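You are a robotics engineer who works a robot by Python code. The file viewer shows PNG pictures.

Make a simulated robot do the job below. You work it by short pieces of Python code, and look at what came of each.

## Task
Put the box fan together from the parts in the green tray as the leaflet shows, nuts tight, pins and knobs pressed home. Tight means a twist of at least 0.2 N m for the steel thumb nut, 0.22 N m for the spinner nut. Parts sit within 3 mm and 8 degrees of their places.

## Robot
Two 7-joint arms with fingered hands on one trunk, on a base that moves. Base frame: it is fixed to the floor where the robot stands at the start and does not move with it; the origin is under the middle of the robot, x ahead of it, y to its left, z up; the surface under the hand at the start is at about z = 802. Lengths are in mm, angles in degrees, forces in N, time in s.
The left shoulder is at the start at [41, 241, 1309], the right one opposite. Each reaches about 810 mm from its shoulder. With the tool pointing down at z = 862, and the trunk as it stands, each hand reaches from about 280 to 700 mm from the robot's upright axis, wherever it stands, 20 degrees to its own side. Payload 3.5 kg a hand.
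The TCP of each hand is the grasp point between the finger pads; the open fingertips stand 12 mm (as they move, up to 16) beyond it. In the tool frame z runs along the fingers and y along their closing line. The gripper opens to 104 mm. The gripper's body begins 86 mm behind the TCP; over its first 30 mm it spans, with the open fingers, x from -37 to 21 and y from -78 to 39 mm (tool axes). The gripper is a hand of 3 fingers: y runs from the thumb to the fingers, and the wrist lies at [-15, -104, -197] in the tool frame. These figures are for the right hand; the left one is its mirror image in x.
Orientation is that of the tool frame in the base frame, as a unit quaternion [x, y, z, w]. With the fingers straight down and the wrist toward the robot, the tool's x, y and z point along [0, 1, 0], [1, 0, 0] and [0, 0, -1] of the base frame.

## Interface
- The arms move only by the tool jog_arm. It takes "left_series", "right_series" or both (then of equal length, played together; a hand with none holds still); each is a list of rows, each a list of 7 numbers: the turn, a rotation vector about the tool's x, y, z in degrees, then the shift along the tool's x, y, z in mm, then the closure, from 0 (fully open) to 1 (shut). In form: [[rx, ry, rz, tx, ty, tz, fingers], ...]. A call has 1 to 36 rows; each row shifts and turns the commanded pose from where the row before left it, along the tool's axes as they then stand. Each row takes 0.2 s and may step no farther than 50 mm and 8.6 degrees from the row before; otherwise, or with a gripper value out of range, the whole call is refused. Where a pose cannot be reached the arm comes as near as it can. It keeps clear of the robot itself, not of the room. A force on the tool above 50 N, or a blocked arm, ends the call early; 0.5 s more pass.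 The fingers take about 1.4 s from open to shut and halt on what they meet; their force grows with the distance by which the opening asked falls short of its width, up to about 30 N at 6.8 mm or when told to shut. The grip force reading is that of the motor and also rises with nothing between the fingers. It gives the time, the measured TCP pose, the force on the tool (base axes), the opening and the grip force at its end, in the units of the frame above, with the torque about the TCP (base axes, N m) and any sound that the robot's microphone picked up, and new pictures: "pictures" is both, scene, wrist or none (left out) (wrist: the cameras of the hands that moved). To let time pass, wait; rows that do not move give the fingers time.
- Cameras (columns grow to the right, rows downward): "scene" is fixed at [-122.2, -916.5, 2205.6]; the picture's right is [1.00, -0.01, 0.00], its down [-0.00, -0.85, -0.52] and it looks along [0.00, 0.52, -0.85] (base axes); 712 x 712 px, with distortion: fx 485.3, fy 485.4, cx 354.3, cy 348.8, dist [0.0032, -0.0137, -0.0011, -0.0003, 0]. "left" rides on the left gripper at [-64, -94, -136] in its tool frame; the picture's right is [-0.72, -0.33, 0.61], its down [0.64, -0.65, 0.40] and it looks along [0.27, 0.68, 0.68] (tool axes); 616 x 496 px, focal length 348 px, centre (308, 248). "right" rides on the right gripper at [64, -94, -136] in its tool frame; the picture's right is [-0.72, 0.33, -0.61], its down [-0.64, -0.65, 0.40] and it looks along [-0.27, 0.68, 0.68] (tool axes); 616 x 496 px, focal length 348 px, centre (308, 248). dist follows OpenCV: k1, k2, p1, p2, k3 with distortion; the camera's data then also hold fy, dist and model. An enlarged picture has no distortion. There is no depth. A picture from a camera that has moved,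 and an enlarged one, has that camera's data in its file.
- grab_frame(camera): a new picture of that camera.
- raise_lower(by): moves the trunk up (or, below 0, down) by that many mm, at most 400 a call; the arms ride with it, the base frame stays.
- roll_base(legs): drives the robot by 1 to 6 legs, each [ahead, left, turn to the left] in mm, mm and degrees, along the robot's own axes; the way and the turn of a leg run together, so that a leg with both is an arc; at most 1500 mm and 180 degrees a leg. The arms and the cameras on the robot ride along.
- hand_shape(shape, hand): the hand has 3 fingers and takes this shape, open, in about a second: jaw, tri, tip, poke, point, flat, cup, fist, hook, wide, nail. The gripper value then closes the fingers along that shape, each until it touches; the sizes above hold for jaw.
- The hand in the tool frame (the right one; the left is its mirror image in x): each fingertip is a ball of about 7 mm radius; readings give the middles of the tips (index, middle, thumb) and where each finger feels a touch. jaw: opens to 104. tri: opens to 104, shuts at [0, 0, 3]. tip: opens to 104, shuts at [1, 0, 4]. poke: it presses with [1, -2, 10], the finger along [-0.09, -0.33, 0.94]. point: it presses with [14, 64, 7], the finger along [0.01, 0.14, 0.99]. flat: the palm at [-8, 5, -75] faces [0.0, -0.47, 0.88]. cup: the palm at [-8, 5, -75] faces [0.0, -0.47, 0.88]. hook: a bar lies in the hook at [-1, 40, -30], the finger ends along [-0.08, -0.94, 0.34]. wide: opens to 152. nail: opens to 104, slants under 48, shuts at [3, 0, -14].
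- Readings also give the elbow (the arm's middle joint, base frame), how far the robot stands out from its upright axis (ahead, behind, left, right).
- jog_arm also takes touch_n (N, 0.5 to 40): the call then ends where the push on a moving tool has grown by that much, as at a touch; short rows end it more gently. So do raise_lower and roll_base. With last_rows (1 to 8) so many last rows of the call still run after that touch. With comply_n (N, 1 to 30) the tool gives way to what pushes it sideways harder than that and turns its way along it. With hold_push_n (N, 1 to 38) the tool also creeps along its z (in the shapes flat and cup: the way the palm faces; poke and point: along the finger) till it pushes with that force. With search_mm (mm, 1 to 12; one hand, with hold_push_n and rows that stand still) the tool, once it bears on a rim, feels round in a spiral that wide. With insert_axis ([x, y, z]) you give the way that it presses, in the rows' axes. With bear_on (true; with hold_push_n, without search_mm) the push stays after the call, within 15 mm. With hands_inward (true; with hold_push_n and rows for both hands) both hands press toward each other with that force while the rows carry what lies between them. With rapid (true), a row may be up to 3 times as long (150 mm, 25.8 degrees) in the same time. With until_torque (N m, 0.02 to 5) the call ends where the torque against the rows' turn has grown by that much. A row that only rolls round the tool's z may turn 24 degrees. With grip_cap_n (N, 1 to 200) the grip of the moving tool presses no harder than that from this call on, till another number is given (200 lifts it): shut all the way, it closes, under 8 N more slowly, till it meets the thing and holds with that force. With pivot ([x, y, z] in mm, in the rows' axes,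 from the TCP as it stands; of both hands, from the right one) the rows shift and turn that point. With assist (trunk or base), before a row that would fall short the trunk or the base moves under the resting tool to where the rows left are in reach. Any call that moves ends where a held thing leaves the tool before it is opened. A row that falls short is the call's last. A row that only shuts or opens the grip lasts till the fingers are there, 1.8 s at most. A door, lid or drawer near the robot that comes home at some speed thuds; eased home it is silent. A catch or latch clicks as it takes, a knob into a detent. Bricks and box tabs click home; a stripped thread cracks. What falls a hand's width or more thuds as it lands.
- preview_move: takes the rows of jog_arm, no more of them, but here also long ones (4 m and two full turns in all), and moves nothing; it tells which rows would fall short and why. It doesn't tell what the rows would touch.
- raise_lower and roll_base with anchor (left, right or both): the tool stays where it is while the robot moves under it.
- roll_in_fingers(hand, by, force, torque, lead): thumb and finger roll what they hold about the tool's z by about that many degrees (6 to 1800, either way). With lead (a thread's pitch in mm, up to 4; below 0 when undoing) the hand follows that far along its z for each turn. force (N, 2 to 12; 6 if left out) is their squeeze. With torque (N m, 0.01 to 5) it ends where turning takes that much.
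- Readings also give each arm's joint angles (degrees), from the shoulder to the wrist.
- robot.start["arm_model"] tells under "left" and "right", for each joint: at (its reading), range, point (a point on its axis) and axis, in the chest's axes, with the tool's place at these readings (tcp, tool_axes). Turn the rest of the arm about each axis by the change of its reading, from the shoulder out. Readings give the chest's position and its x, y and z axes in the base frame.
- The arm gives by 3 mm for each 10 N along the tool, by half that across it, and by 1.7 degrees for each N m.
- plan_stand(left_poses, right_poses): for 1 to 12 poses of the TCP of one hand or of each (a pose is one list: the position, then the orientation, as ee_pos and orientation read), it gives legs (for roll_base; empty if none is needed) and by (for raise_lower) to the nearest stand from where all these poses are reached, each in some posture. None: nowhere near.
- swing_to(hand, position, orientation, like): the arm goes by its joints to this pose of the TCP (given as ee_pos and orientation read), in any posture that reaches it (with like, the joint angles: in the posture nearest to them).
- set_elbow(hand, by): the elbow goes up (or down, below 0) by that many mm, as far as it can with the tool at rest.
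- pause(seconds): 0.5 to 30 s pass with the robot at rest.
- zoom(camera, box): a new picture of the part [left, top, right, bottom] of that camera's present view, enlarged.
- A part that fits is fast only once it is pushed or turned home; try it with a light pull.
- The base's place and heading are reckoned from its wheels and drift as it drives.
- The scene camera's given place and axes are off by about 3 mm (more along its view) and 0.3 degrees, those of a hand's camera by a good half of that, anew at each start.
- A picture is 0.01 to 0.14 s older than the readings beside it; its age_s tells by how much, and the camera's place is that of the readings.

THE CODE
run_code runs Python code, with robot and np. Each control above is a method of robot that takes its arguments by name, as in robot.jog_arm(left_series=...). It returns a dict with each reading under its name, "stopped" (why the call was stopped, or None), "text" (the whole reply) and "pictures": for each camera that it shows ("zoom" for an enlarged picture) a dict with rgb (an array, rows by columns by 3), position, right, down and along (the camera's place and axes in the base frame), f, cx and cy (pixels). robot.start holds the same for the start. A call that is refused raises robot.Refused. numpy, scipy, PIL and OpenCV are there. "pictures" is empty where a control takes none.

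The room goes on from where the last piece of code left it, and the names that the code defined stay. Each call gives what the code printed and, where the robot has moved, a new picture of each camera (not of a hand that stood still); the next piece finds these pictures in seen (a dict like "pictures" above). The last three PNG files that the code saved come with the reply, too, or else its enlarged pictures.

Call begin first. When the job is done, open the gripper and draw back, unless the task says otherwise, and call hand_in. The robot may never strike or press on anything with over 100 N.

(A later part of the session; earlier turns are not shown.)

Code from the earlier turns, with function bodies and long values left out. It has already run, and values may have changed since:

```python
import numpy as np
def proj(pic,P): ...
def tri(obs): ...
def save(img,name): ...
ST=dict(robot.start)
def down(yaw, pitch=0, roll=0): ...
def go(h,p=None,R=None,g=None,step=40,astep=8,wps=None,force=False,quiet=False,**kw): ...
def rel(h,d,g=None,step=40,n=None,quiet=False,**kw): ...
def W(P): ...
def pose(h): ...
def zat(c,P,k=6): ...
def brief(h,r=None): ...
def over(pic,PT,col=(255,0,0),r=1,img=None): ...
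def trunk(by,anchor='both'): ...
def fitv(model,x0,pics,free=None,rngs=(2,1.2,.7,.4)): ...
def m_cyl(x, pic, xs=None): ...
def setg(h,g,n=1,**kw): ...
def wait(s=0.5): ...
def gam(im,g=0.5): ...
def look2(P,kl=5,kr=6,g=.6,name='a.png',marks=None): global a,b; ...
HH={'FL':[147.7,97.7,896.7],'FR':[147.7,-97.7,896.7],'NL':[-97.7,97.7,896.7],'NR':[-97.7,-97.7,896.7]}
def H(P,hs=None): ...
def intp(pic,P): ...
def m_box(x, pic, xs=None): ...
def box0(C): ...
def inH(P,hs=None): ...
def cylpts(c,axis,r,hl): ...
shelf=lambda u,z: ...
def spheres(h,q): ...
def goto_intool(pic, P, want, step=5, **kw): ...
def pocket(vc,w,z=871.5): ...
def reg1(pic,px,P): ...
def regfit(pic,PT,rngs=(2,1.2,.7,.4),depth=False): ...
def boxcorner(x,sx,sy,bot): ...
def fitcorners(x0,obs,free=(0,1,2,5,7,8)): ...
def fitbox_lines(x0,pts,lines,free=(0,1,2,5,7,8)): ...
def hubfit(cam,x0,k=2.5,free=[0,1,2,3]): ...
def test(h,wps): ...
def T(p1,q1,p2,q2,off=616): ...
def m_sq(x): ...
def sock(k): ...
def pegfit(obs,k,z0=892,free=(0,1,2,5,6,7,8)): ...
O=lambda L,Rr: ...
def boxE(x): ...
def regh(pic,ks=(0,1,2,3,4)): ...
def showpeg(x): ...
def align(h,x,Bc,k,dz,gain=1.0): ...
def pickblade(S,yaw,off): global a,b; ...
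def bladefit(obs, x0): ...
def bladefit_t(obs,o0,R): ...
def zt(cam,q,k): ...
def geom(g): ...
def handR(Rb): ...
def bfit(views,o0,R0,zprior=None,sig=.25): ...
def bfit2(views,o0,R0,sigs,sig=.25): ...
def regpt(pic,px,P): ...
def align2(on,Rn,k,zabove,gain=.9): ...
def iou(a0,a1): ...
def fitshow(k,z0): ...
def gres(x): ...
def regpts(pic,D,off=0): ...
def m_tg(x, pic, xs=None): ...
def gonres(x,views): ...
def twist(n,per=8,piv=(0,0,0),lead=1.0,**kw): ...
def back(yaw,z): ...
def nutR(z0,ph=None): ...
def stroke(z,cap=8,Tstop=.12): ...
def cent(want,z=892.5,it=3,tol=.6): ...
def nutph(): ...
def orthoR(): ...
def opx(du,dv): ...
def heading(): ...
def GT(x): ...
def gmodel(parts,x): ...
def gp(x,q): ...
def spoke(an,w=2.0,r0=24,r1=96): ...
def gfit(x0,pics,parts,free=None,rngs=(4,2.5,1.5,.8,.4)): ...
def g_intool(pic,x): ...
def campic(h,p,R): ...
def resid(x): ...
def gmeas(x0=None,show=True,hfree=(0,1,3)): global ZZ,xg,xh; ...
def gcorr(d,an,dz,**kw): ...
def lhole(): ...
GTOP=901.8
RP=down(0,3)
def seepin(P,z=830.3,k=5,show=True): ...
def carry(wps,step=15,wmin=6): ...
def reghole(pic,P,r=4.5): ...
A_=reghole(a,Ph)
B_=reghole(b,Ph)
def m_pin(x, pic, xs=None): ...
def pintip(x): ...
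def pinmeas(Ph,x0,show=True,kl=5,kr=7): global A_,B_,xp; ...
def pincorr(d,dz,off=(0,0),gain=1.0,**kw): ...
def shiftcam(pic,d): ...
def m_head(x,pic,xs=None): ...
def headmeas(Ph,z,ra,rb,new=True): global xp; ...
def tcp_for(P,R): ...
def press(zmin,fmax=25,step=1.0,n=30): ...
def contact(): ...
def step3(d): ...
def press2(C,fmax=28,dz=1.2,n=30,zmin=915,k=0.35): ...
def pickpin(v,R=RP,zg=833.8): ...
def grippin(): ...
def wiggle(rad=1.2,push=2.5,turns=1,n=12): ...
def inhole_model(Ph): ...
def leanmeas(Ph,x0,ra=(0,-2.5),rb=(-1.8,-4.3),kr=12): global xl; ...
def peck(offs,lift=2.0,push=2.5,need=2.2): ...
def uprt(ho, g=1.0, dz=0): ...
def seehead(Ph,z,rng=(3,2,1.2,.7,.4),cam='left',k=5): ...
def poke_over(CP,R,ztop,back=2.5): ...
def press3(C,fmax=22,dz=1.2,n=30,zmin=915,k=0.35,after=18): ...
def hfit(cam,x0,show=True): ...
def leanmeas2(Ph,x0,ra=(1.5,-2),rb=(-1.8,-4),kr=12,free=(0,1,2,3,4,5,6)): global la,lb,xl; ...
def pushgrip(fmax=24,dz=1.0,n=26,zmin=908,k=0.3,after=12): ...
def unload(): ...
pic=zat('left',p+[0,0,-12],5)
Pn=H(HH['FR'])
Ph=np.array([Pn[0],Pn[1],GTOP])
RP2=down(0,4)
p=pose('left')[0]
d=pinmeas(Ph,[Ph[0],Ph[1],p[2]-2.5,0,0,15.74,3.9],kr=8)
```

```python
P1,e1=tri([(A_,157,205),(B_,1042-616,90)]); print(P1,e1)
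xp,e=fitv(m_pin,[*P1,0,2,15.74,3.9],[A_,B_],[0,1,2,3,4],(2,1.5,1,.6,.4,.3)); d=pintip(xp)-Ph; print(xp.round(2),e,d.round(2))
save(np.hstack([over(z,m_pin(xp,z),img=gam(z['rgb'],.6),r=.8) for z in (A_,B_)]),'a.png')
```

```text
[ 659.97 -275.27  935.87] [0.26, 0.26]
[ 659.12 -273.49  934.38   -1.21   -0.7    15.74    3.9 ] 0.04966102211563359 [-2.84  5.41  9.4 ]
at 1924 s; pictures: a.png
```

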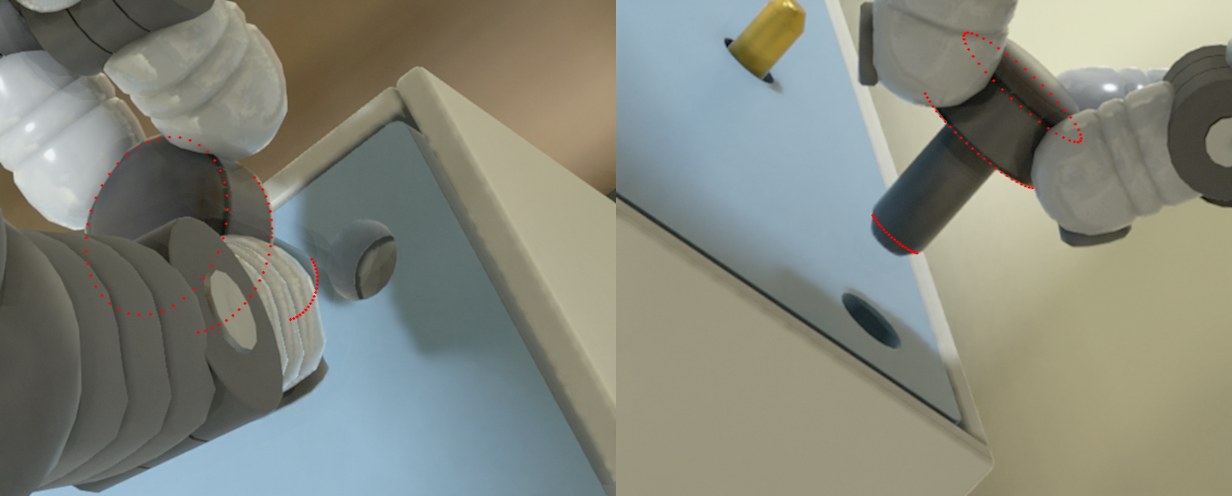

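```python
x0=pincorr(d,-4.5,gain=.8); wait(.6)
d=pinmeas(Ph,x0,kr=8); print(ST['left_grip_width'],ST['left_fingertips'])
```

```text
left t=1925.4 p=[ 666.79 -286.39  934.9 ] ypr=[0.17 3.14 0.78] F=[ 0.2 -0.8  0.7] T=[0.01 0.04 0.02] w=7.3 gf=6.3 elb=[ 415.  -31. 1155.]
  left_touch: [[-3.8, 1.1, 4.2], [6.6, 4.8, 3.5], [0.7, -11.1, 2.4]]
reg [ 2.48 -2.25  0.  ] 7.2 0.06
reg [-0.2 -4.2  0. ] 12.0 0.04
[ 662.29 -279.68  930.76    0.1    -0.1    15.74    3.9 ] 0.05 tip-hole [ 0.09 -0.25  5.77]
7.4 [[-8.1, 4.4, 4.0], [9.2, 9.9, 4.1], [0.7, -16.3, 3.1]]
at 1926 s; pictures: scene, left, a.png
```

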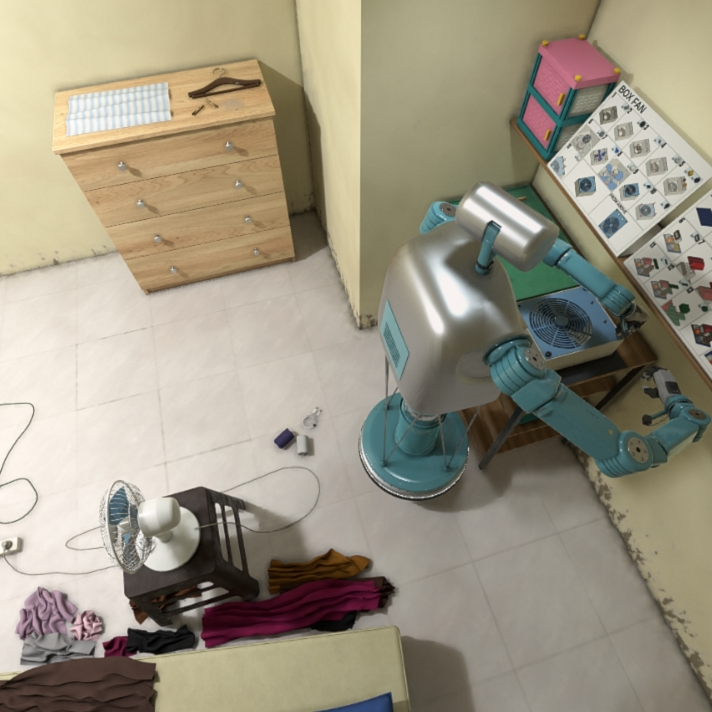

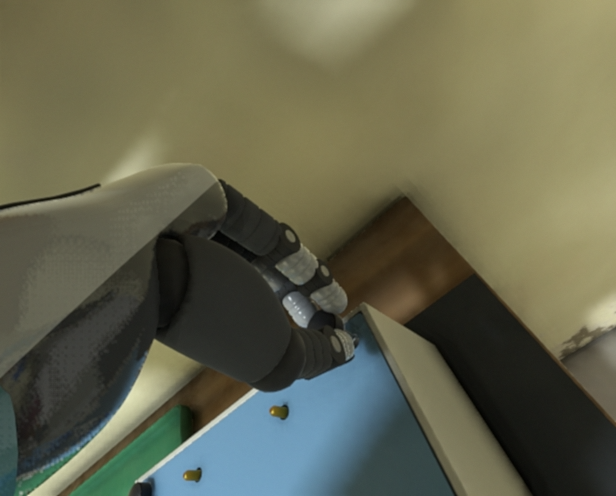

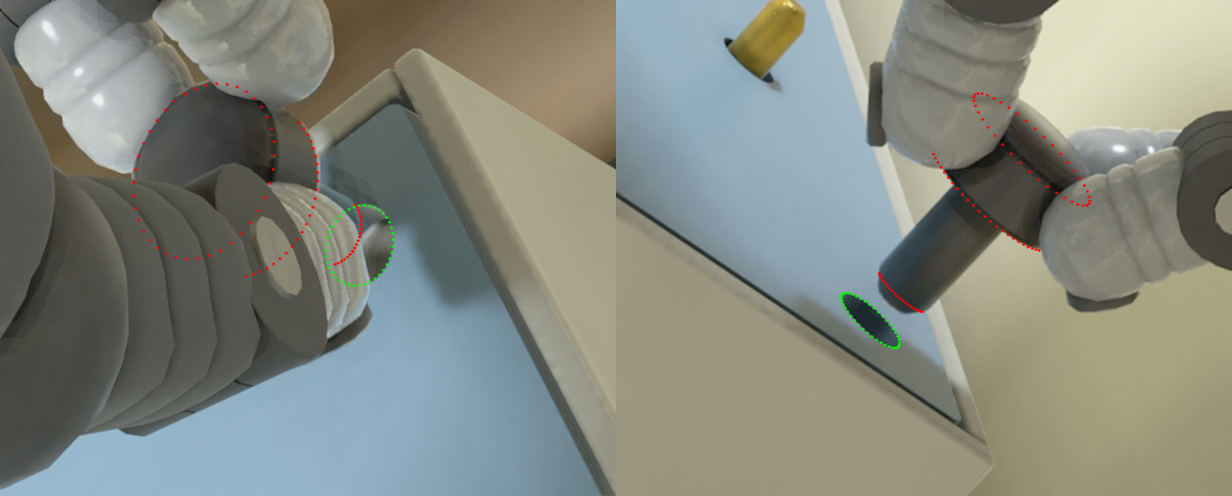

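```python
z0=pose('left')[0][2]
rel('left',[-0.1,0.2,-2],step=.7,quiet=True)
r=rel('left',[0,0,-16],step=.6,touch_n=4); wait(.6)
dz=z0-pose('left')[0][2]; print('down',dz,W(ST['left_mean force']))
ho=leanmeas(Ph,[15.74+5.77-dz+.5,0,0],ra=(2,-2.2),rb=(-0.2,-4.2),kr=9)
```

```text
left t=1931.5 p=[ 666.1  -286.61  923.6 ] ypr=[0.24 2.89 0.73] F=[-2.3 -0.2  0.4] T=[ 0.03  0.01 -0.01] w=7.8 gf=9.2 elb=[ 415.  -38. 1147.]
  STOPPED: stopped in row 21 (left hand): the force on the tool changed by as much as was asked; the commanded pose now lies on the row's line, as far along as the tool got
  left_touch: [[-3.8, 1.9, 3.0], [6.4, 6.3, 3.3], [0.6, -10.7, 3.4]]
  stopped in row 21 (left hand): the force on the tool changed by as much as was asked; the commanded pose now lies on the row's line, as far along as the tool got
down 11.600000000000023 [-1.37  0.44  0.9 ]
gap,tx,ty,.. [11.12  1.05  1.03  1.59 -3.75 -0.2  -4.2 ] 9.0 head offset [ 0.34 -0.34 18.57]
at 1932 s; pictures: scene, left, a.png
```

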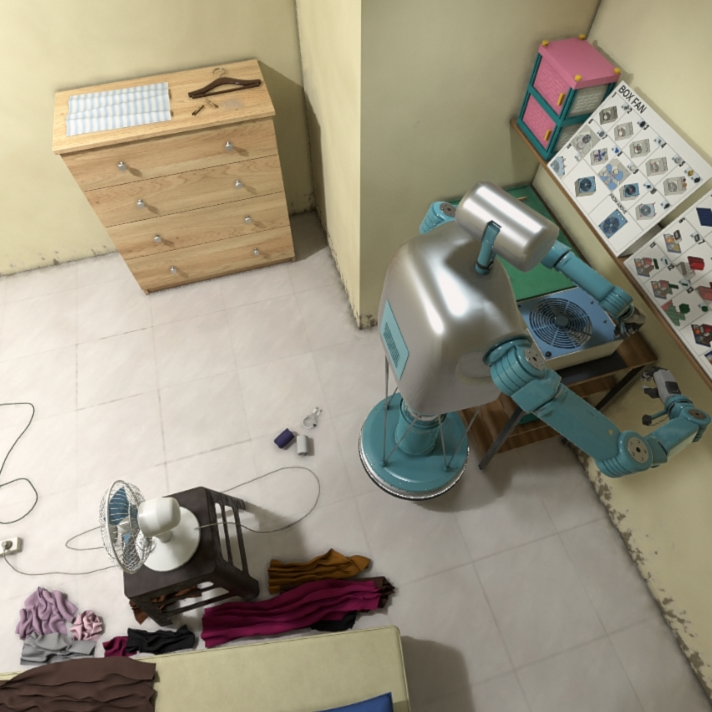

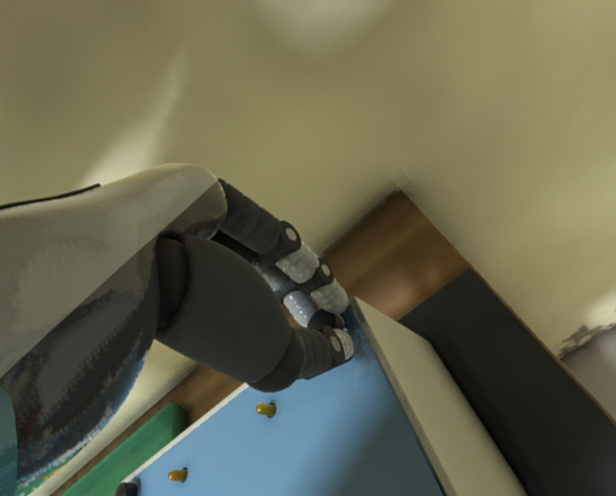

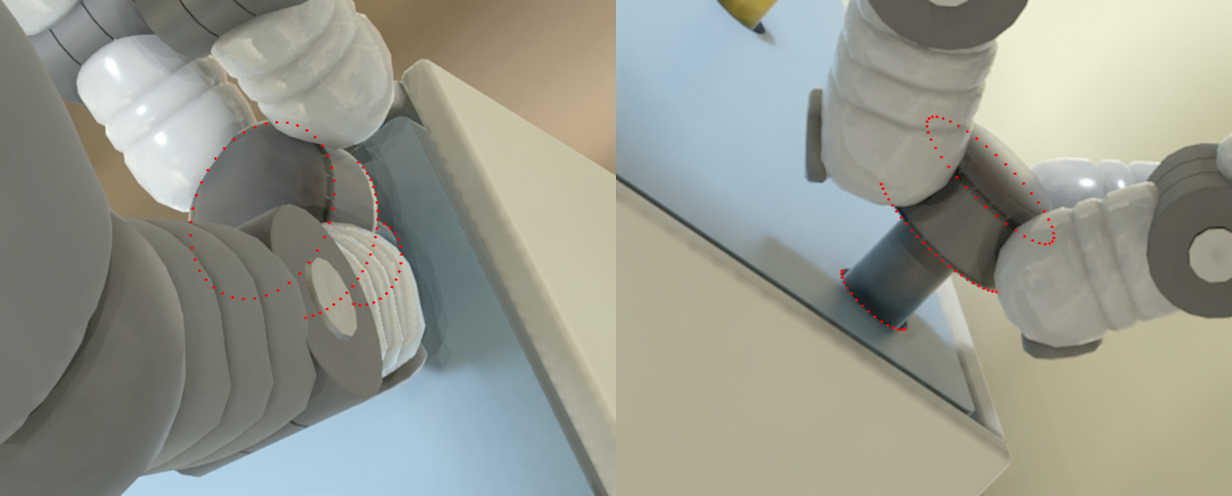

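```python
rel('left',[-0.6,0.2,0],step=.4,quiet=True)
setg('left',1.0,grip_cap_n=12)
print('snap',pushgrip(fmax=9,dz=.8))
ho=leanmeas(Ph,[max(11.1-(923.6-pose('left')[0][2])+1,1),0,0],ra=(2,-2.8),rb=(-0.2,-4.2),kr=9)
```

```text
w 8.3 gf 11.9 tips [[-8.2, 5.1, 3.6], [8.8, 10.4, 3.9], [-0.8, -16.1, 3.2]] {'left_mean force': [-0.4, -0.24, 1.46], 'left_touch': [[-3.8, 3.5, 4.2], [7.0, 5.5, 3.2], [0.5, -11.4, 2.3]], 'right_mean force': [-0.04, -0.37, 0.25]}
p [ 665.7 -286.9  923.2] F [-1.  -0.7  2.6] w 8.3 gf 12.5 tz [3.5, 2.8, 3.2] 
p [ 666.5 -286.5  922.7] F [-0.6  0.2  3.8] w 8.4 gf 11.9 tz [4.4, 2.7, 3.2] 
p [ 665.8 -287.   922.1] F [ 0.9 -0.4  4.4] w 8.4 gf 11.7 tz [4.3, 4.7, 2.7] 
p [ 666.  -286.8  921.7] F [ 0.1 -0.7  3.5] w 7.7 gf 12.1 tz [4.2, 4.7, 3.4] 
p [ 664.7 -286.9  920.2] F [ 0.6 -0.6  3.5] w 7.6 gf 11.7 tz [3.8, 3.5, 2.5] 
p [ 664.6 -286.8  920.4] F [ 0.1 -0.4  3.1] w 7.6 gf 11.7 tz [4.2, 4.4, 3.7] 
p [ 664.6 -286.9  920.3] F [ 0.2 -0.6  3.6] w 7.6 gf 12.1 tz [4.2, 4.1, 3.6] 
p [ 665.2 -287.   918.9] F [-0.4  0.4  3.6] w 7.6 gf 11.8 tz [4.1, 3.3, 2.6] 
p [ 665.3 -286.7  918.7] F [-0.9  0.1  4.8] w 7.6 gf 11.8 tz [3.9, 4.1, 3.0] 
p [ 664.8 -286.7  918.4] F [0.1 0.3 5.3] w 7.9 gf 11.7 tz [4.5, 4.1, 3.3] 
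p [ 665.3 -287.4  917.5] F [0.3 0.2 5.2] w 7.9 gf 12.2 tz [3.5, 4.8, 2.4] 
p [ 665.5 -287.3  917.2] F [-0.8 -0.3  6.3] w 7.9 gf 11.6 tz [3.7, 4.0, 3.5] 
p [ 665.6 -285.8  915.6] F [-0.1  0.1  7.8] w 7.9 gf 11.3 tz [3.7, 4.8, 2.5] 
p [ 665.8 -286.1  915.3] F [-0.8  0.6  8.2] w 7.9 gf 12.0 tz [3.8, 3.8, 2.9] 
p [ 665.8 -286.2  915.3] F [-0.7  0.6  8.6] w 7.9 gf 12.5 tz [4.0, 4.2, 2.6] 
p [ 665.1 -288.3  915.5] F [0.  0.6 9.7] w 7.9 gf 12.4 tz [3.9, 3.2, 2.7] 
snap False
gap,tx,ty,.. [ 4.29  0.11  0.95  2.77 -2.19 -0.2  -4.2 ] 6.5 head offset [ 0.2  -0.02 11.74]
at 1945 s; pictures: scene, left, a.png
```

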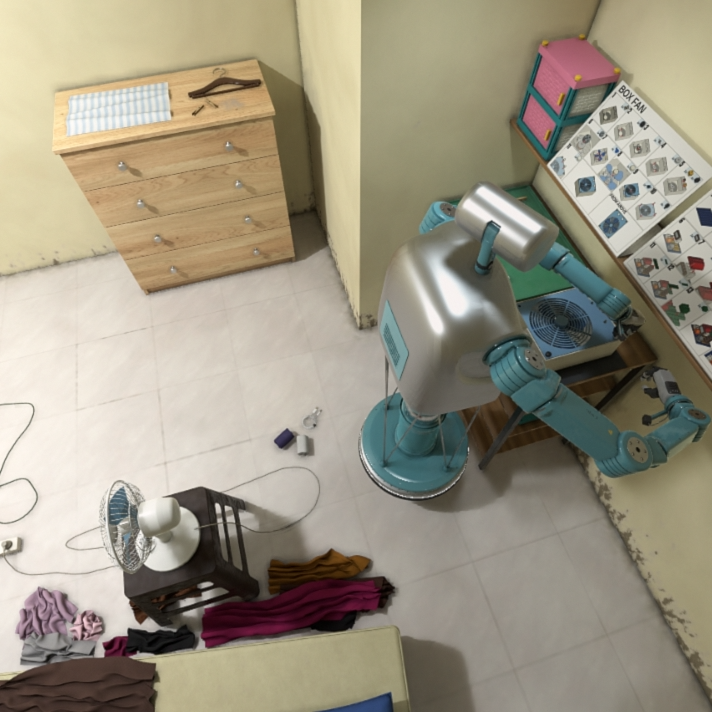

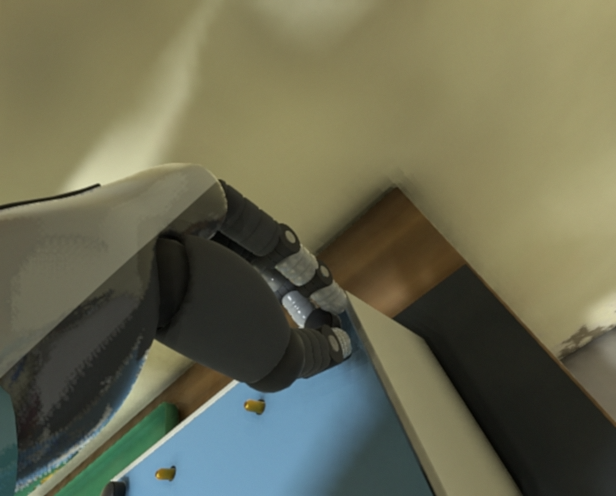

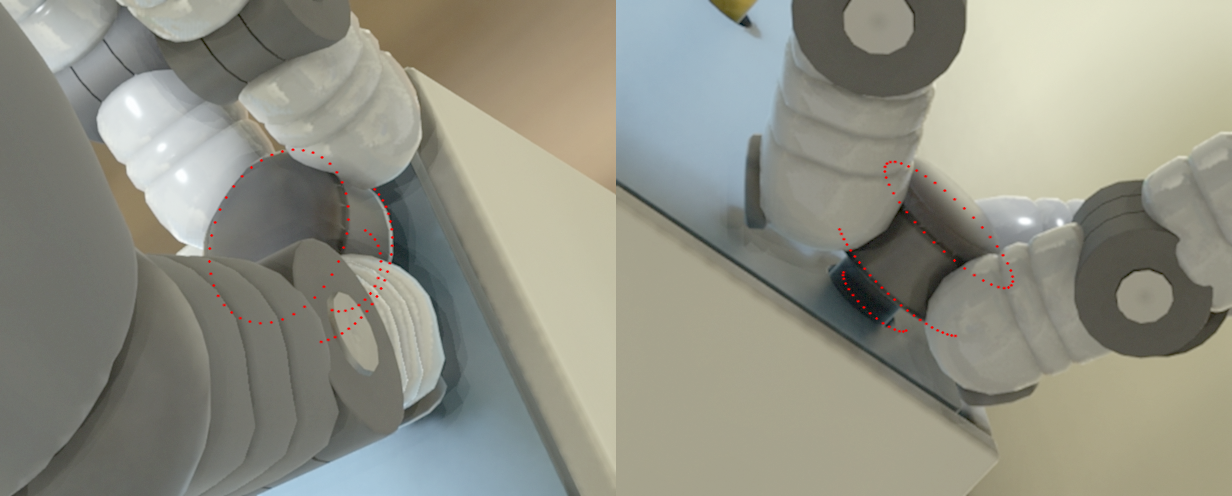

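```python
unload(); setg('left',0.68,grip_cap_n=6); wait(.5)
ho,t=leanmeas2(Ph,[5.3,0,0],ra=(2.5,-2.4),rb=(-0.2,-4.2),kr=9)
```

```text
unloaded [ 1.7 -0.3  1.3] [ 665.35 -285.25  916.4 ]
w 33.8 gf 0.1 tips [[-8.0, 23.6, 3.7], [8.8, 24.4, 3.4], [-0.7, -25.7, 3.1]] {'left_mean force': [0.88, 0.17, 0.49], 'right_mean force': [-0.29, -0.2, -0.07]}
gap,tx,ty,.. [ 6.01  0.2  -0.17 -0.39 -3.78 -4.36 -8.58] 12.7 head offset [-0.04 -0.05 13.46]
head in tool [ 4.27 -2.83  0.29]
at 1949 s; pictures: scene, left, a.png
```

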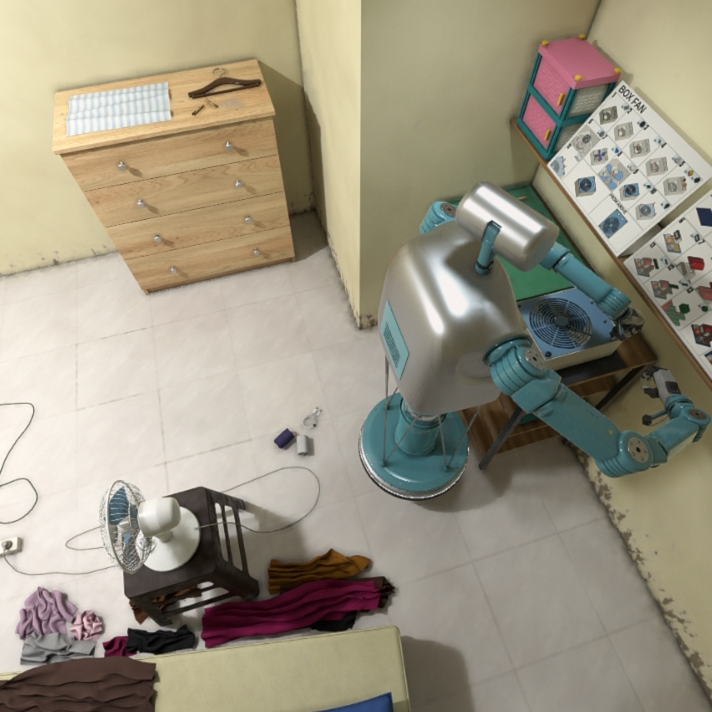

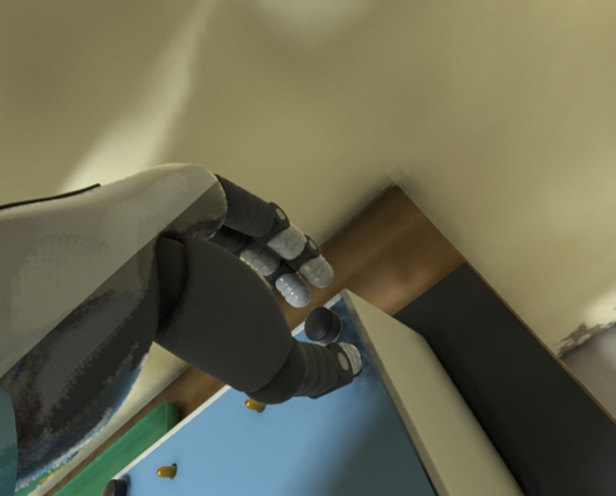

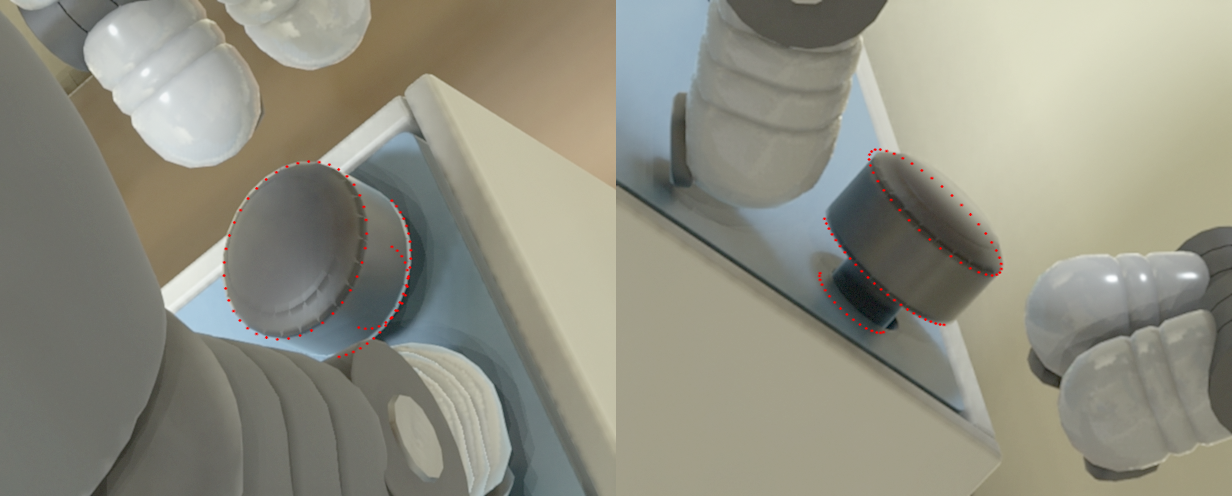

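```python
t=np.array([5.0,-1.8,1.8]); R=pose('left')[1]; mv=R.apply(t-[-0.3,-1.8,5.0]); print(mv)
rel('left',mv,step=1.2,touch_n=2,quiet=True); wait(.6)
def headtool(Ph,gap):
    x,e,pic=seehead(Ph+[1.5,0,0],GTOP+gap+7.45); t=intp(pic,x[:3]); print('head',x[:3].round(1),round(e,2),'in tool',t.round(2))
    b=zat('right',Ph+[-1,-4,8],9)
    save(np.hstack([over(pic,m_cyl(x,pic),img=gam(pic['rgb'],.5),r=.8),gam(b['rgb'],.5)]),'a.png'); return t
t=headtool(Ph,4.5)
```

```text
[-0.19  5.26  3.26]
head [ 664.1 -281.6  913.8] 0.04 in tool [-0.34 -2.33  4.56]
at 1951 s; pictures: scene, left, a.png
```

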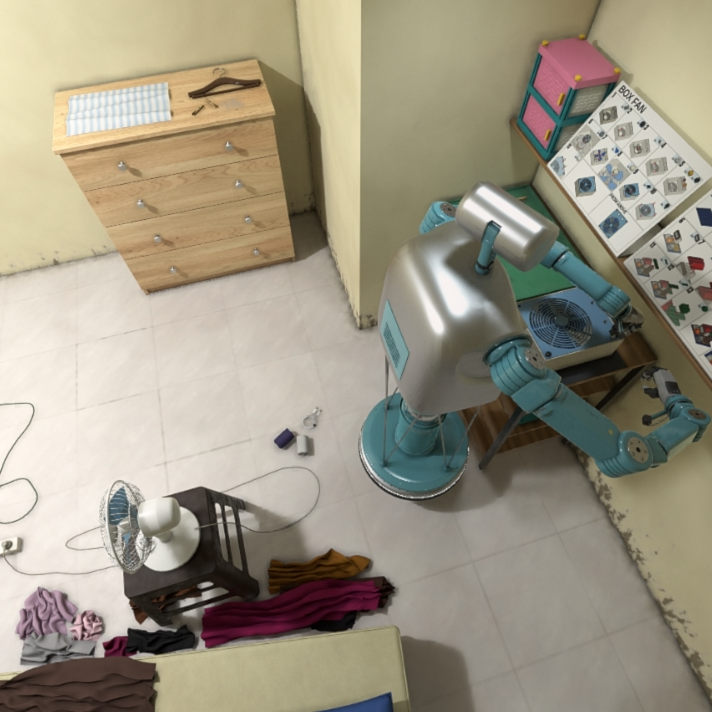

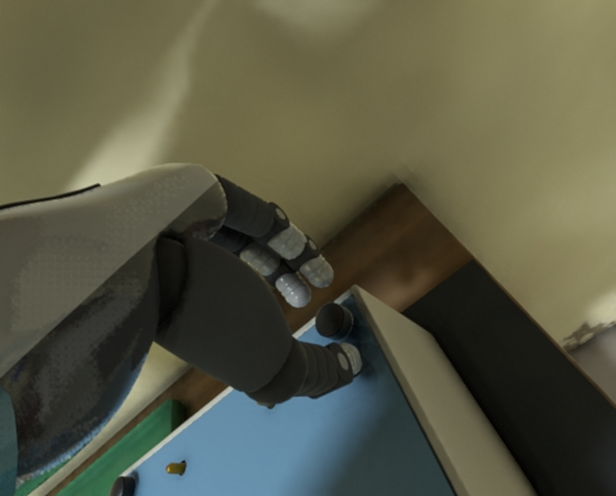

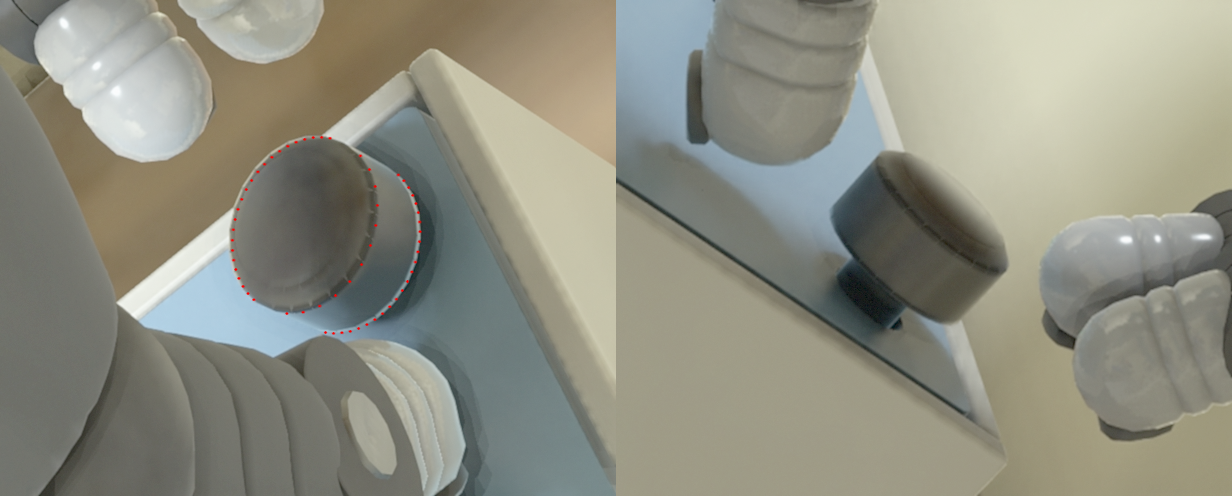

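```python
def finalpush(after=15):
    setg('left',1.0,grip_cap_n=6); print(W(ST['left_mean force']))
    setg('left',1.0,n=2,grip_cap_n=15); wait(.5); print(W(ST['left_mean force']),ST['left_touch'])
    if np.hypot(*W(ST['left_mean force'])[:2])<4: print('snap',pushgrip(after=after))
rel('left',[-0.3,0,0.4],step=.5,quiet=True)
finalpush()
look2(Ph+[0,-3,6],5,9)
```

```text
w 10.9 gf 4.4 tips [[-9.0, 9.7, 3.9], [9.4, 7.7, 4.3], [-0.1, -17.1, 2.5]] {'left_mean force': [0.12, 0.03, 0.28], 'left_touch': [[-6.2, 4.7, 5.1], [5.3, 3.8, 5.2], [-1.6, -10.7, 3.8]], 'right_mean force': [-0.14, -0.02, 0.21]}
[ 0.12 -0.    0.28]
w 9.4 gf 11.1 tips [[-8.0, 8.9, 4.6], [9.0, 6.9, 3.2], [0.1, -16.1, 2.4]] {'left_mean force': [0.31, 0.58, 0.74], 'left_touch': [[-6.8, 5.7, 5.1], [5.5, 3.9, 5.4], [0.2, -12.3, 4.5]], 'right_mean force': [0.07, -0.23, 0.06]}
[0.38 0.58 0.86] [[-6.0, 6.3, 4.6], [6.1, 4.0, 5.9], [-0.7, -10.3, 4.7]]
p [ 664.2 -282.1  919.6] F [-0.5  0.3  3.7] w 8.2 gf 14.7 tz [4.8, 7.2, 4.2] 
p [ 664.4 -282.   919.6] F [-0.8  1.   5.4] w 7.3 gf 14.9 tz [5.2, 6.9, 3.9] 
p [ 664.7 -280.5  919.8] F [1.  0.3 5.7] w 7.2 gf 15.2 tz [5.1, 7.0, 4.1] 
p [ 665.5 -280.   920.3] F [0.4 0.7 7.5] w 7.1 gf 15.1 tz [5.3, 7.0, 4.1] 
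p [ 665.8 -280.   920.1] F [-0.5  1.4  9. ] w 7.4 gf 14.8 tz [5.4, 6.6, 3.9] 
p [ 665.2 -279.4  918.1] F [ 0.7  1.4 10.4] w 8.1 gf 15.1 tz [4.1, 5.9, 2.5] 
p [ 665.6 -279.4  917.8] F [-0.3  1.5 10.6] w 8.2 gf 15.1 tz [3.9, 6.0, 3.1] 
p [ 664.3 -279.6  917.4] F [-0.8  0.2 10.1] w 8.0 gf 14.9 tz [3.8, 4.2, 3.3] 
p [ 664.1 -279.4  917. ] F [-0.4  0.7 11.9] w 8.4 gf 14.3 tz [4.1, 5.6, 3.3] 
p [ 665.  -279.8  915.2] F [ 0.  -0.2 11.6] w 8.5 gf 14.9 tz [4.2, 4.8, 3.1] 
p [ 664.9 -279.8  915. ] F [-0.6 -0.4  9.8] w 8.1 gf 15.2 tz [4.0, 6.1, 3.2] snap
p [ 664.8 -280.1  914.9] F [-0.   1.3 12.9] w 8.1 gf 14.8 tz [4.3, 6.5, 4.3] 
p [ 664.8 -280.1  914.8] F [-0.2  0.3 14.3] w 8.2 gf 15.2 tz [4.1, 5.8, 4.7] 
p [ 664.8 -280.1  914.8] F [ 0.3  0.4 15.8] w 8.1 gf 14.9 tz [4.3, 5.1, 4.6] 
snap True
at 1965 s; pictures: scene, left, a.png
```

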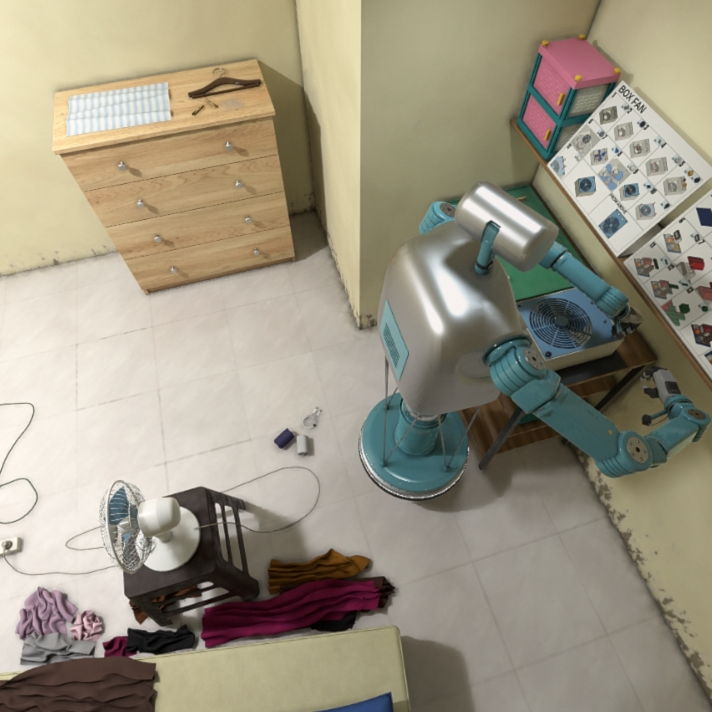

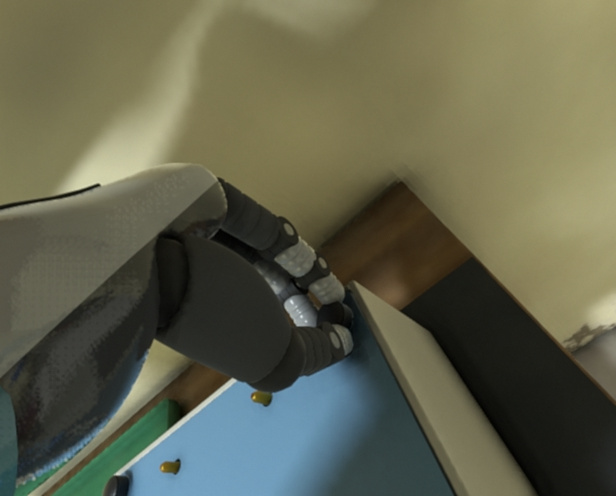

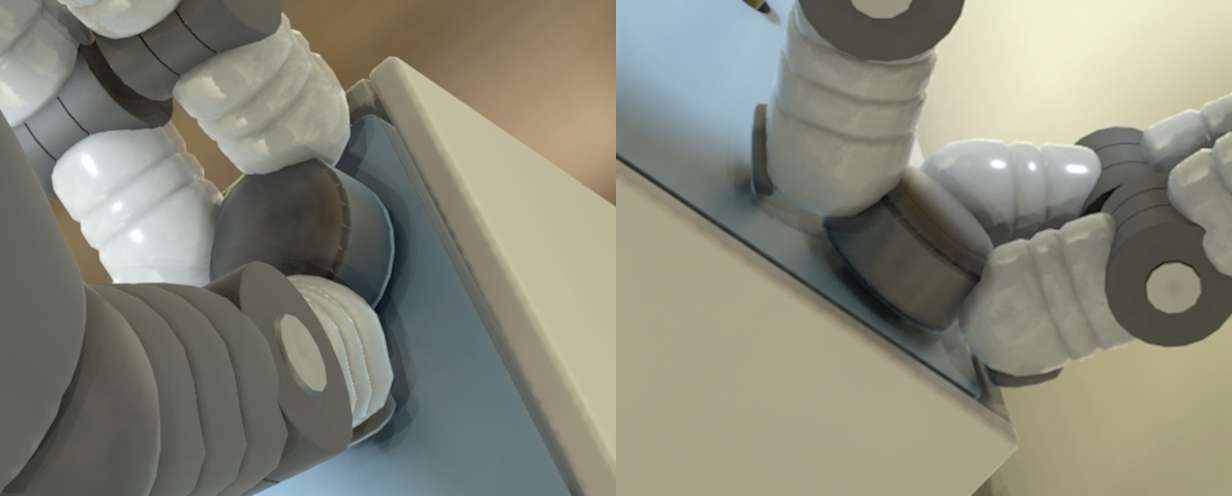

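```python
unload(); setg('left',0.72)
r=rel('left',[0,0,16],step=3,touch_n=3,quiet=True)
go('left',wps=[([610,-270,945],down(0,3)),([540,-100,960],down(0,3))],step=20); wait(.5)
b=zat('right',Ph+[-1,-4,5],12); save(gam(b['rgb'],.6),'a.png')
pts=np.array([H([-97.7,97.7,902]),H([-97.7,97.7,930]),H([-97.7,-97.7,905])])
for P,yw,pt in (([500,-400,960],95,20),([480,-400,960],90,20),([470,-390,970],85,15),([490,-380,960],100,22)):
    c=campic('right',P,down(yw,pt)); print(P,yw,pt,proj(c,pts).round(0).tolist(),c['position'].round(0))
    test('right',[([540,-460,960],down(75,22)),(P,down(yw,pt))])
```

```text
unloaded [ 0.5 -2.4  2.4] [ 664.   -280.18  915.6 ]
w 35.6 gf 0.0 tips [[-8.7, 22.4, 4.0], [8.4, 21.2, 4.8], [-0.1, -29.3, 3.4]] {'left_mean force': [0.82, -0.61, 2.21], 'left_touch': [None, None, [-3.7, -32.9, 11.8]], 'right_mean force': [0.0, 0.23, -0.04]}
near (30, 'flange', 'shelf', 0)
left t=1974.5 p=[539.99 -98.77 961.4 ] ypr=[-0.22  3.28  0.04] F=[-0.5 -0.6 -0.3] T=[0.01 0.03 0.  ] w=30.0 gf=0.0 elb=[ 374.  194. 1151.]
[500, -400, 960] 95 20 [[270.0, 159.0], [283.0, 144.0], [209.0, 199.0]] [ 448. -540. 1056.]
[ 500 -400  960] [95. 20.  0.] (44, 'wrist', 'shelf', 0) 0.1 [ 71.  59. -81.  94. 135. -60. -83.] every row is in reach
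right fingertips at the last pose, as now bent (base frame): [[580.0, -237.0, 960.0], [596.0, -230.0, 961.0], [594.0, -257.0, 95
[480, -400, 960] 90 20 [[264.0, 156.0], [278.0, 141.0], [215.0, 210.0]] [ 416. -535. 1056.]
[ 480 -400  960] [90. 20.  0.] (44, 'wrist', 'shelf', 0) 0.1 [ 69.  64. -81. 102. 133. -52. -79.] every row is in reach
right fingertips at the last pose, as now bent (base frame): [[562.0, -242.0, 960.0], [578.0, -236.0, 961.0], [574.0, -263.0, 95
[470, -390, 970] 85 15 [[261.0, 139.0], [275.0, 123.0], [211.0, 215.0]] [ 395. -510. 1077.]
[ 470 -390  970] [85. 15.  0.] (44, 'wrist', 'shelf', 0) 0.2 [ 75.  67. -85. 112. 122. -45. -63.] every row is in reach
right fingertips at the last pose, as now bent (base frame): [[550.0, -234.0, 969.0], [567.0, -230.0, 969.0], [561.0, -257.0, 96
[490, -380, 960] 100 22 [[281.0, 187.0], [295.0, 173.0], [216.0, 225.0]] [ 451. -527. 1051.]
[ 490 -380  960] [100.  22.   0.] (42, 'wrist', 'shelf', 4) 0.1 [ 70.  56. -80.  93. 136. -62. -86.] every row is in reach
right fingertips at the last pose, as now bent (base frame): [[564.0, -222.0, 961.0], [579.0, -213.0, 961.0], [580.0, -240.0, 95
at 1975 s; pictures: scene, left, a.png
```

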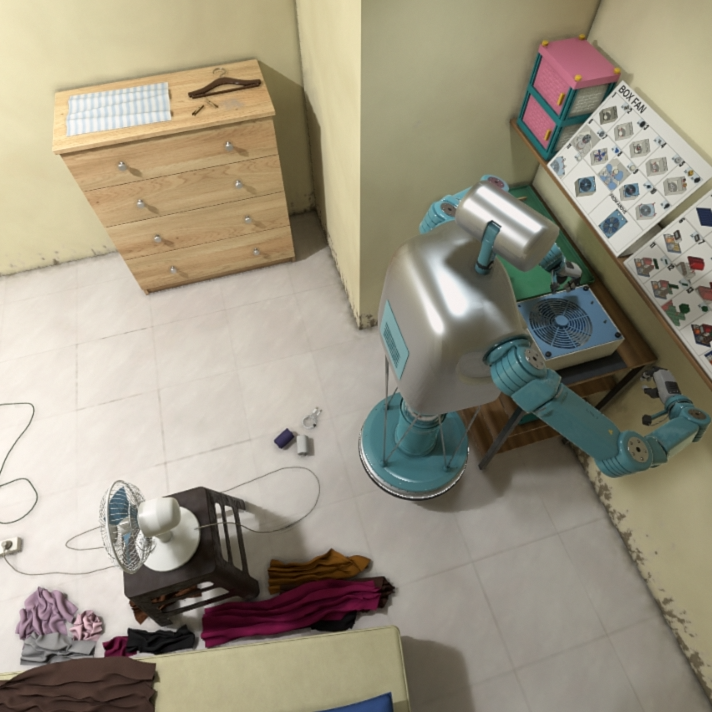

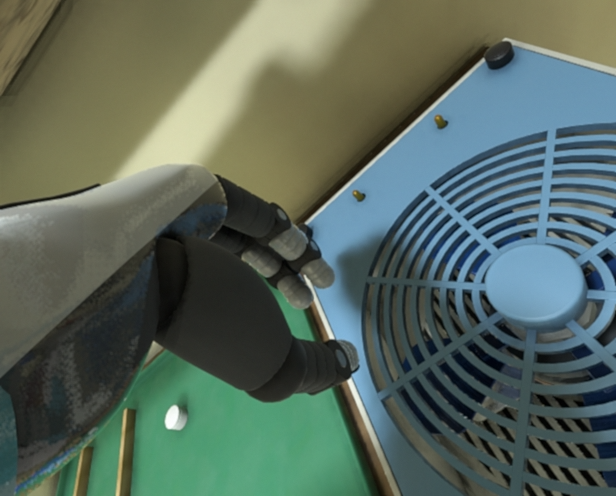

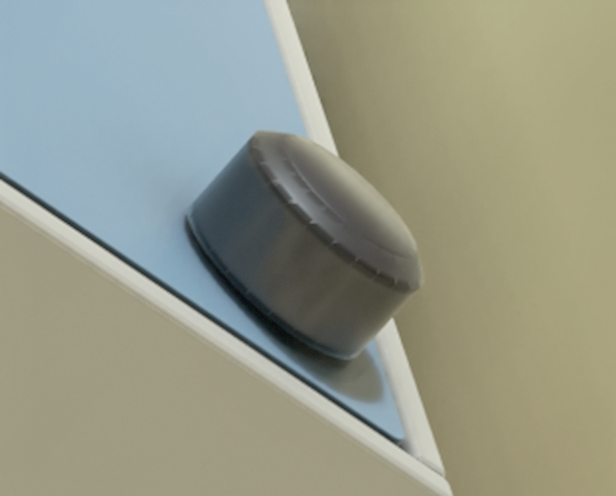

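```python
go('right',wps=[([540,-460,960],down(75,22)),([480,-395,962],down(88,18))],step=20)
trunk(55)
Pn=H(HH['NL']); Ph=np.array([Pn[0],Pn[1],GTOP]); print(Ph)
test('left',[([490,-80,950],RP),([Ph[0],Ph[1],945],RP),([Ph[0],Ph[1],912],RP)])
test('left',[([490,100,900],RP),([431,148,860],RP),([431,148,833],RP)])
```

```text
right t=1977.3 p=[ 477.13 -393.46  960.6 ] ypr=[87.7  17.62  0.08] F=[0.1 0.7 1.2] T=[0.03 0.02 0.  ] w=10.0 gf=0.0 elb=[ 263. -711. 1174.]
left t=1978.9 p=[540.23 -99.04 961.3 ] ypr=[-0.31  3.12  0.06] F=[ 0.3 -0.4  0.5] T=[-0.03  0.01 -0.01] w=30.0 gf=0.0 elb=[ 360.  186. 1184.]
right t=1978.9 p=[ 479.66 -396.26  960.1 ] ypr=[87.57 17.64  0.22] F=[-0.6 -0.2  0.6] T=[-0.01  0.02  0.04] w=10.0 gf=0.1 elb=[ 261. -694. 1205.]
chest [  98.43 -206.01 1297.2 ]
[418.56 -81.85 901.8 ]
[419. -82. 912.] [0. 3. 0.] (104, 'knuck', 'shelf', 0) 0.0 [ 56.  41. -99. 133.   6. -91.  98.] every row is in reach
left fingertips at the last pose, as now bent (base frame): [[449.0, 34.0, 910.0], [444.0, 50.0, 910.0], [403.0, 30.0, 909.0]]
[431 148 833] [0. 3. 0.] (59, 'knuck', 'table', 7) 0.1 [ 46.  76. -98. 116.  -8. -40.  99.] every row is in reach
left fingertips at the last pose, as now bent (base frame): [[397.0, 258.0, 831.0], [392.0, 275.0, 831.0], [351.0, 254.0, 830.0]
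at 1979 s; pictures: scene, right
```

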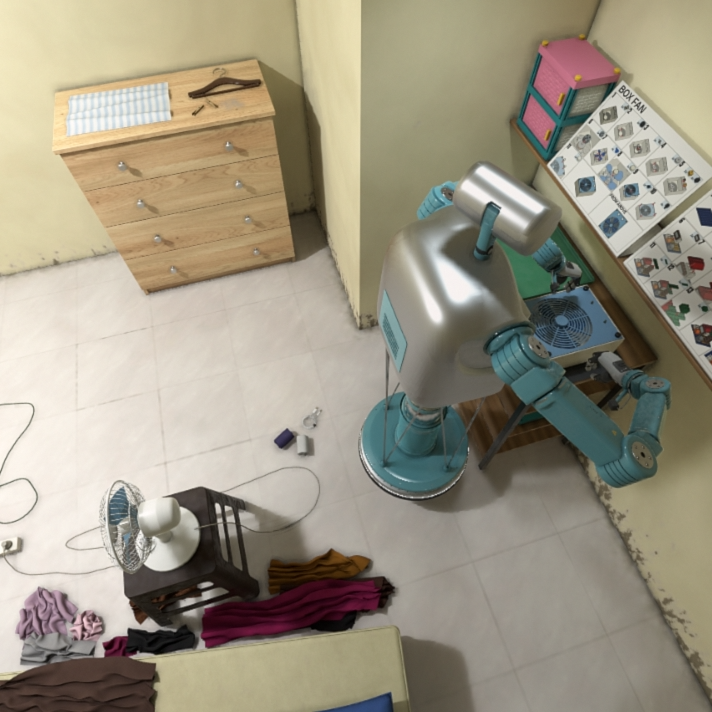

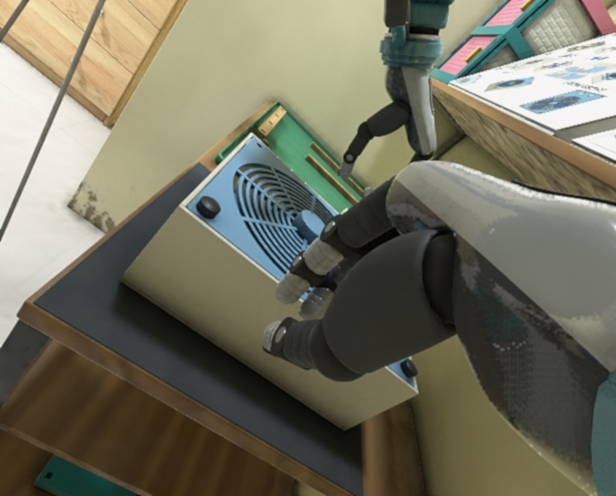

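```python
go('left',[520,30,950],RP,step=25,quiet=True)
d=pickpin(147)
print(d)
```

```text
w 32.8 gf 0.0 tips [[-8.8, 23.5, 3.6], [8.0, 22.9, 4.5], [0.2, -23.7, 2.9]] {'left_mean force': [-0.21, 0.04, -0.03], 'right_mean force': [0.0, 0.37, -0.15]}
pin [429.09 147.71 830.3 ] 0.06 minus TCP [ -4.27   0.02 -27.08]
pin [430.2  148.98 830.3 ] 0.05 minus TCP [  0.77   2.27 -14.62]
left t=1987.9 p=[429.71 148.61 833.5 ] ypr=[-0.05  2.66 -0.29] F=[0.3 1.2 0.5] T=[0.01 0.04 0.02] w=33.6 gf=0.0 elb=[ 188.  321. 1218.]
pin [428.57 146.67 830.3 ] 0.06 minus TCP [-1.46 -1.56 -2.2 ]
[-1.46 -1.56 -2.2 ]
at 1989 s; pictures: scene, left, a.png
```

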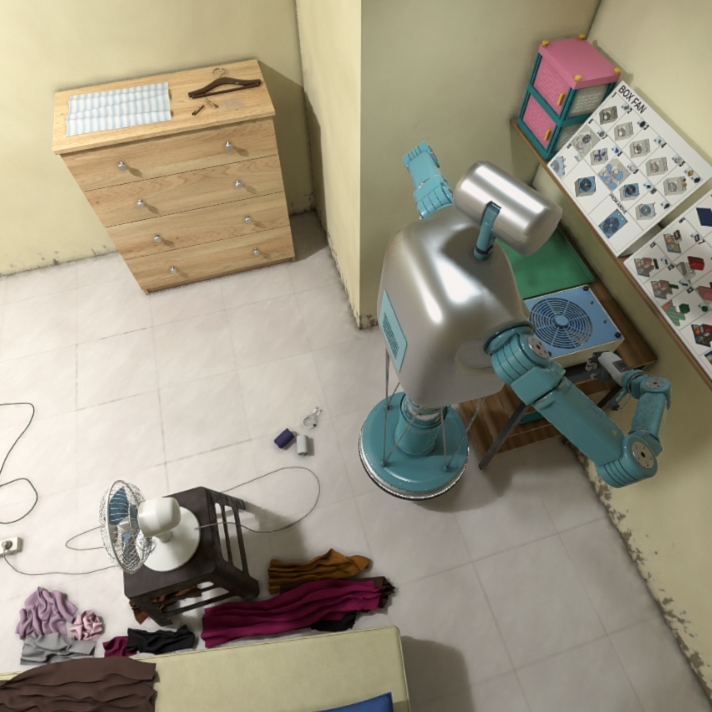

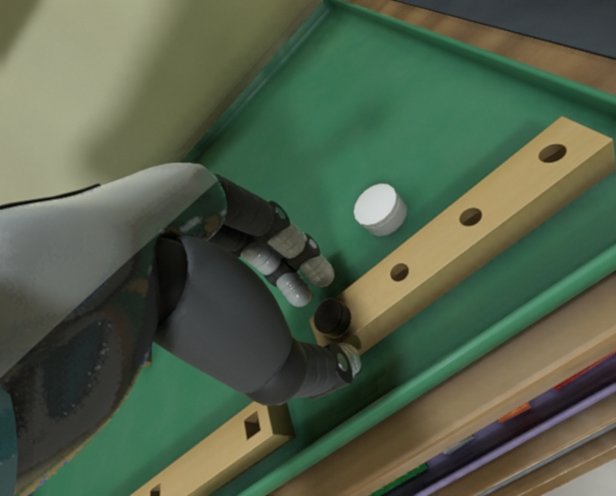

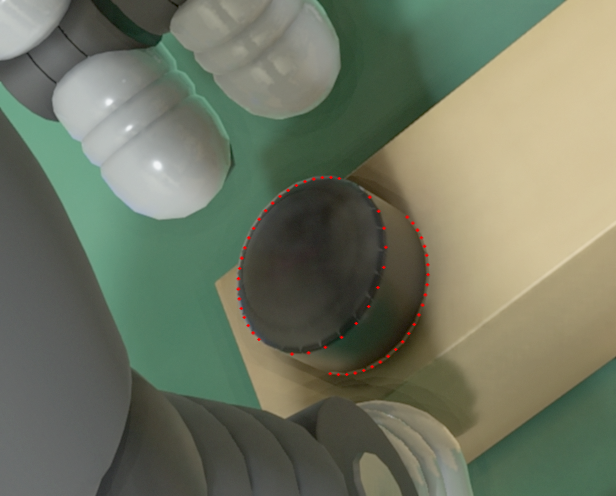

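```python
rel('left',[0,-0.4,0.3],step=1,quiet=True)
grippin()
setg('left',1.0,n=2,grip_cap_n=6.5)
for i in range(2):
    r=wait(.6); print(ST['left_grip_width'],ST['left_grip_force'],r.get('left_touch'))
p=pose('left')[0]; pic=zat('left',p+[0,0,-12],5); save(gam(pic['rgb'],.6),'b.png')
if ST['left_grip_width']>6:
    carry([([470,100,900],RP),([470,20,945],RP),([Ph[0]+2,Ph[1]-1.5,940],RP)],wmin=4)
    wait(.6); brief('left')
    look2(Ph+[0,-1,12],5,10)
```

```text
w 13.1 gf 4.1 tips [[-10.0, 9.1, 5.0], [8.2, 12.5, 4.9], [-0.3, -20.0, 3.7]] {'left_mean force': [0.05, 0.11, 0.86], 'left_touch': [[-9.8, 6.9, 9.0], None, [-1.1, -12.4, 3.6]], 'right_mean force': [0.05, 0.2, -0.04]}
13.6 5.4 [[-7.5, 6.8, 6.7], [4.8, 9.7, 10.5], [-1.1, -11.2, 3.1]] [ 1.6 -0.   2.3]
13.0 [[-7.8, 6.0, 4.3], None, [-0.6, -10.5, 3.4]] [ 0.   0.2 -0.1]
13.0 [[-7.1, 4.7, 3.9], None, [-1.0, -10.5, 3.5]] [[-8.3, 9.6, 3.8], [9.6, 9.0, 3.5], [1.7, -16.3, 1.9]] [-0.  -0.3 -0.2]
w 9.6 gf 6.9 tips [[-9.4, 8.6, 3.8], [9.5, 8.0, 3.0], [0.3, -17.4, 3.4]] {'left_mean force': [-0.11, -0.19, -0.08], 'left_touch': [[-5.7, 5.5, 4.2], [5.5, 3.1, 3.1], [0.3, -11.1, 3.0]], 'right_mean force': [-0.26, 0.02, -0.31]}
9.3 6.4 [[-6.3, 5.4, 3.5], [5.6, 3.0, 3.4], [-0.7, -12.1, 2.9]]
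9.5 6.9 [[-6.6, 5.1, 4.3], [4.0, 2.3, 2.8], [0.6, -11.3, 2.9]]
[470.3  99.  899.7] 10.5 6.4 [[-7.2, 5.7, 4.2], [4.4, 3.3, 1.8], [-1.1, -10.9, 2.2]]
[469.5  21.1 944.1] 10.5 6.6 [[-6.6, 5.7, 4.7], [4.0, 3.1, 2.6], [-1.3, -11.1, 3.3]]
[420.7 -86.1 939.3] 10.2 6.1 [[-6.3, 6.5, 3.8], [4.8, 3.8, 1.7], [-1.2, -11.1, 3.1]]
left t=2003.7 p=[420.65 -85.77 939.2 ] ypr=[0.1  3.12 0.05] F=[-1.4  0.1  1.1] T=[ 0.02 -0.02  0.05] w=10.2 gf=6.1 elb=[ 313.  209. 1145.]
at 2004 s; pictures: scene, left, b.png, a.png
```

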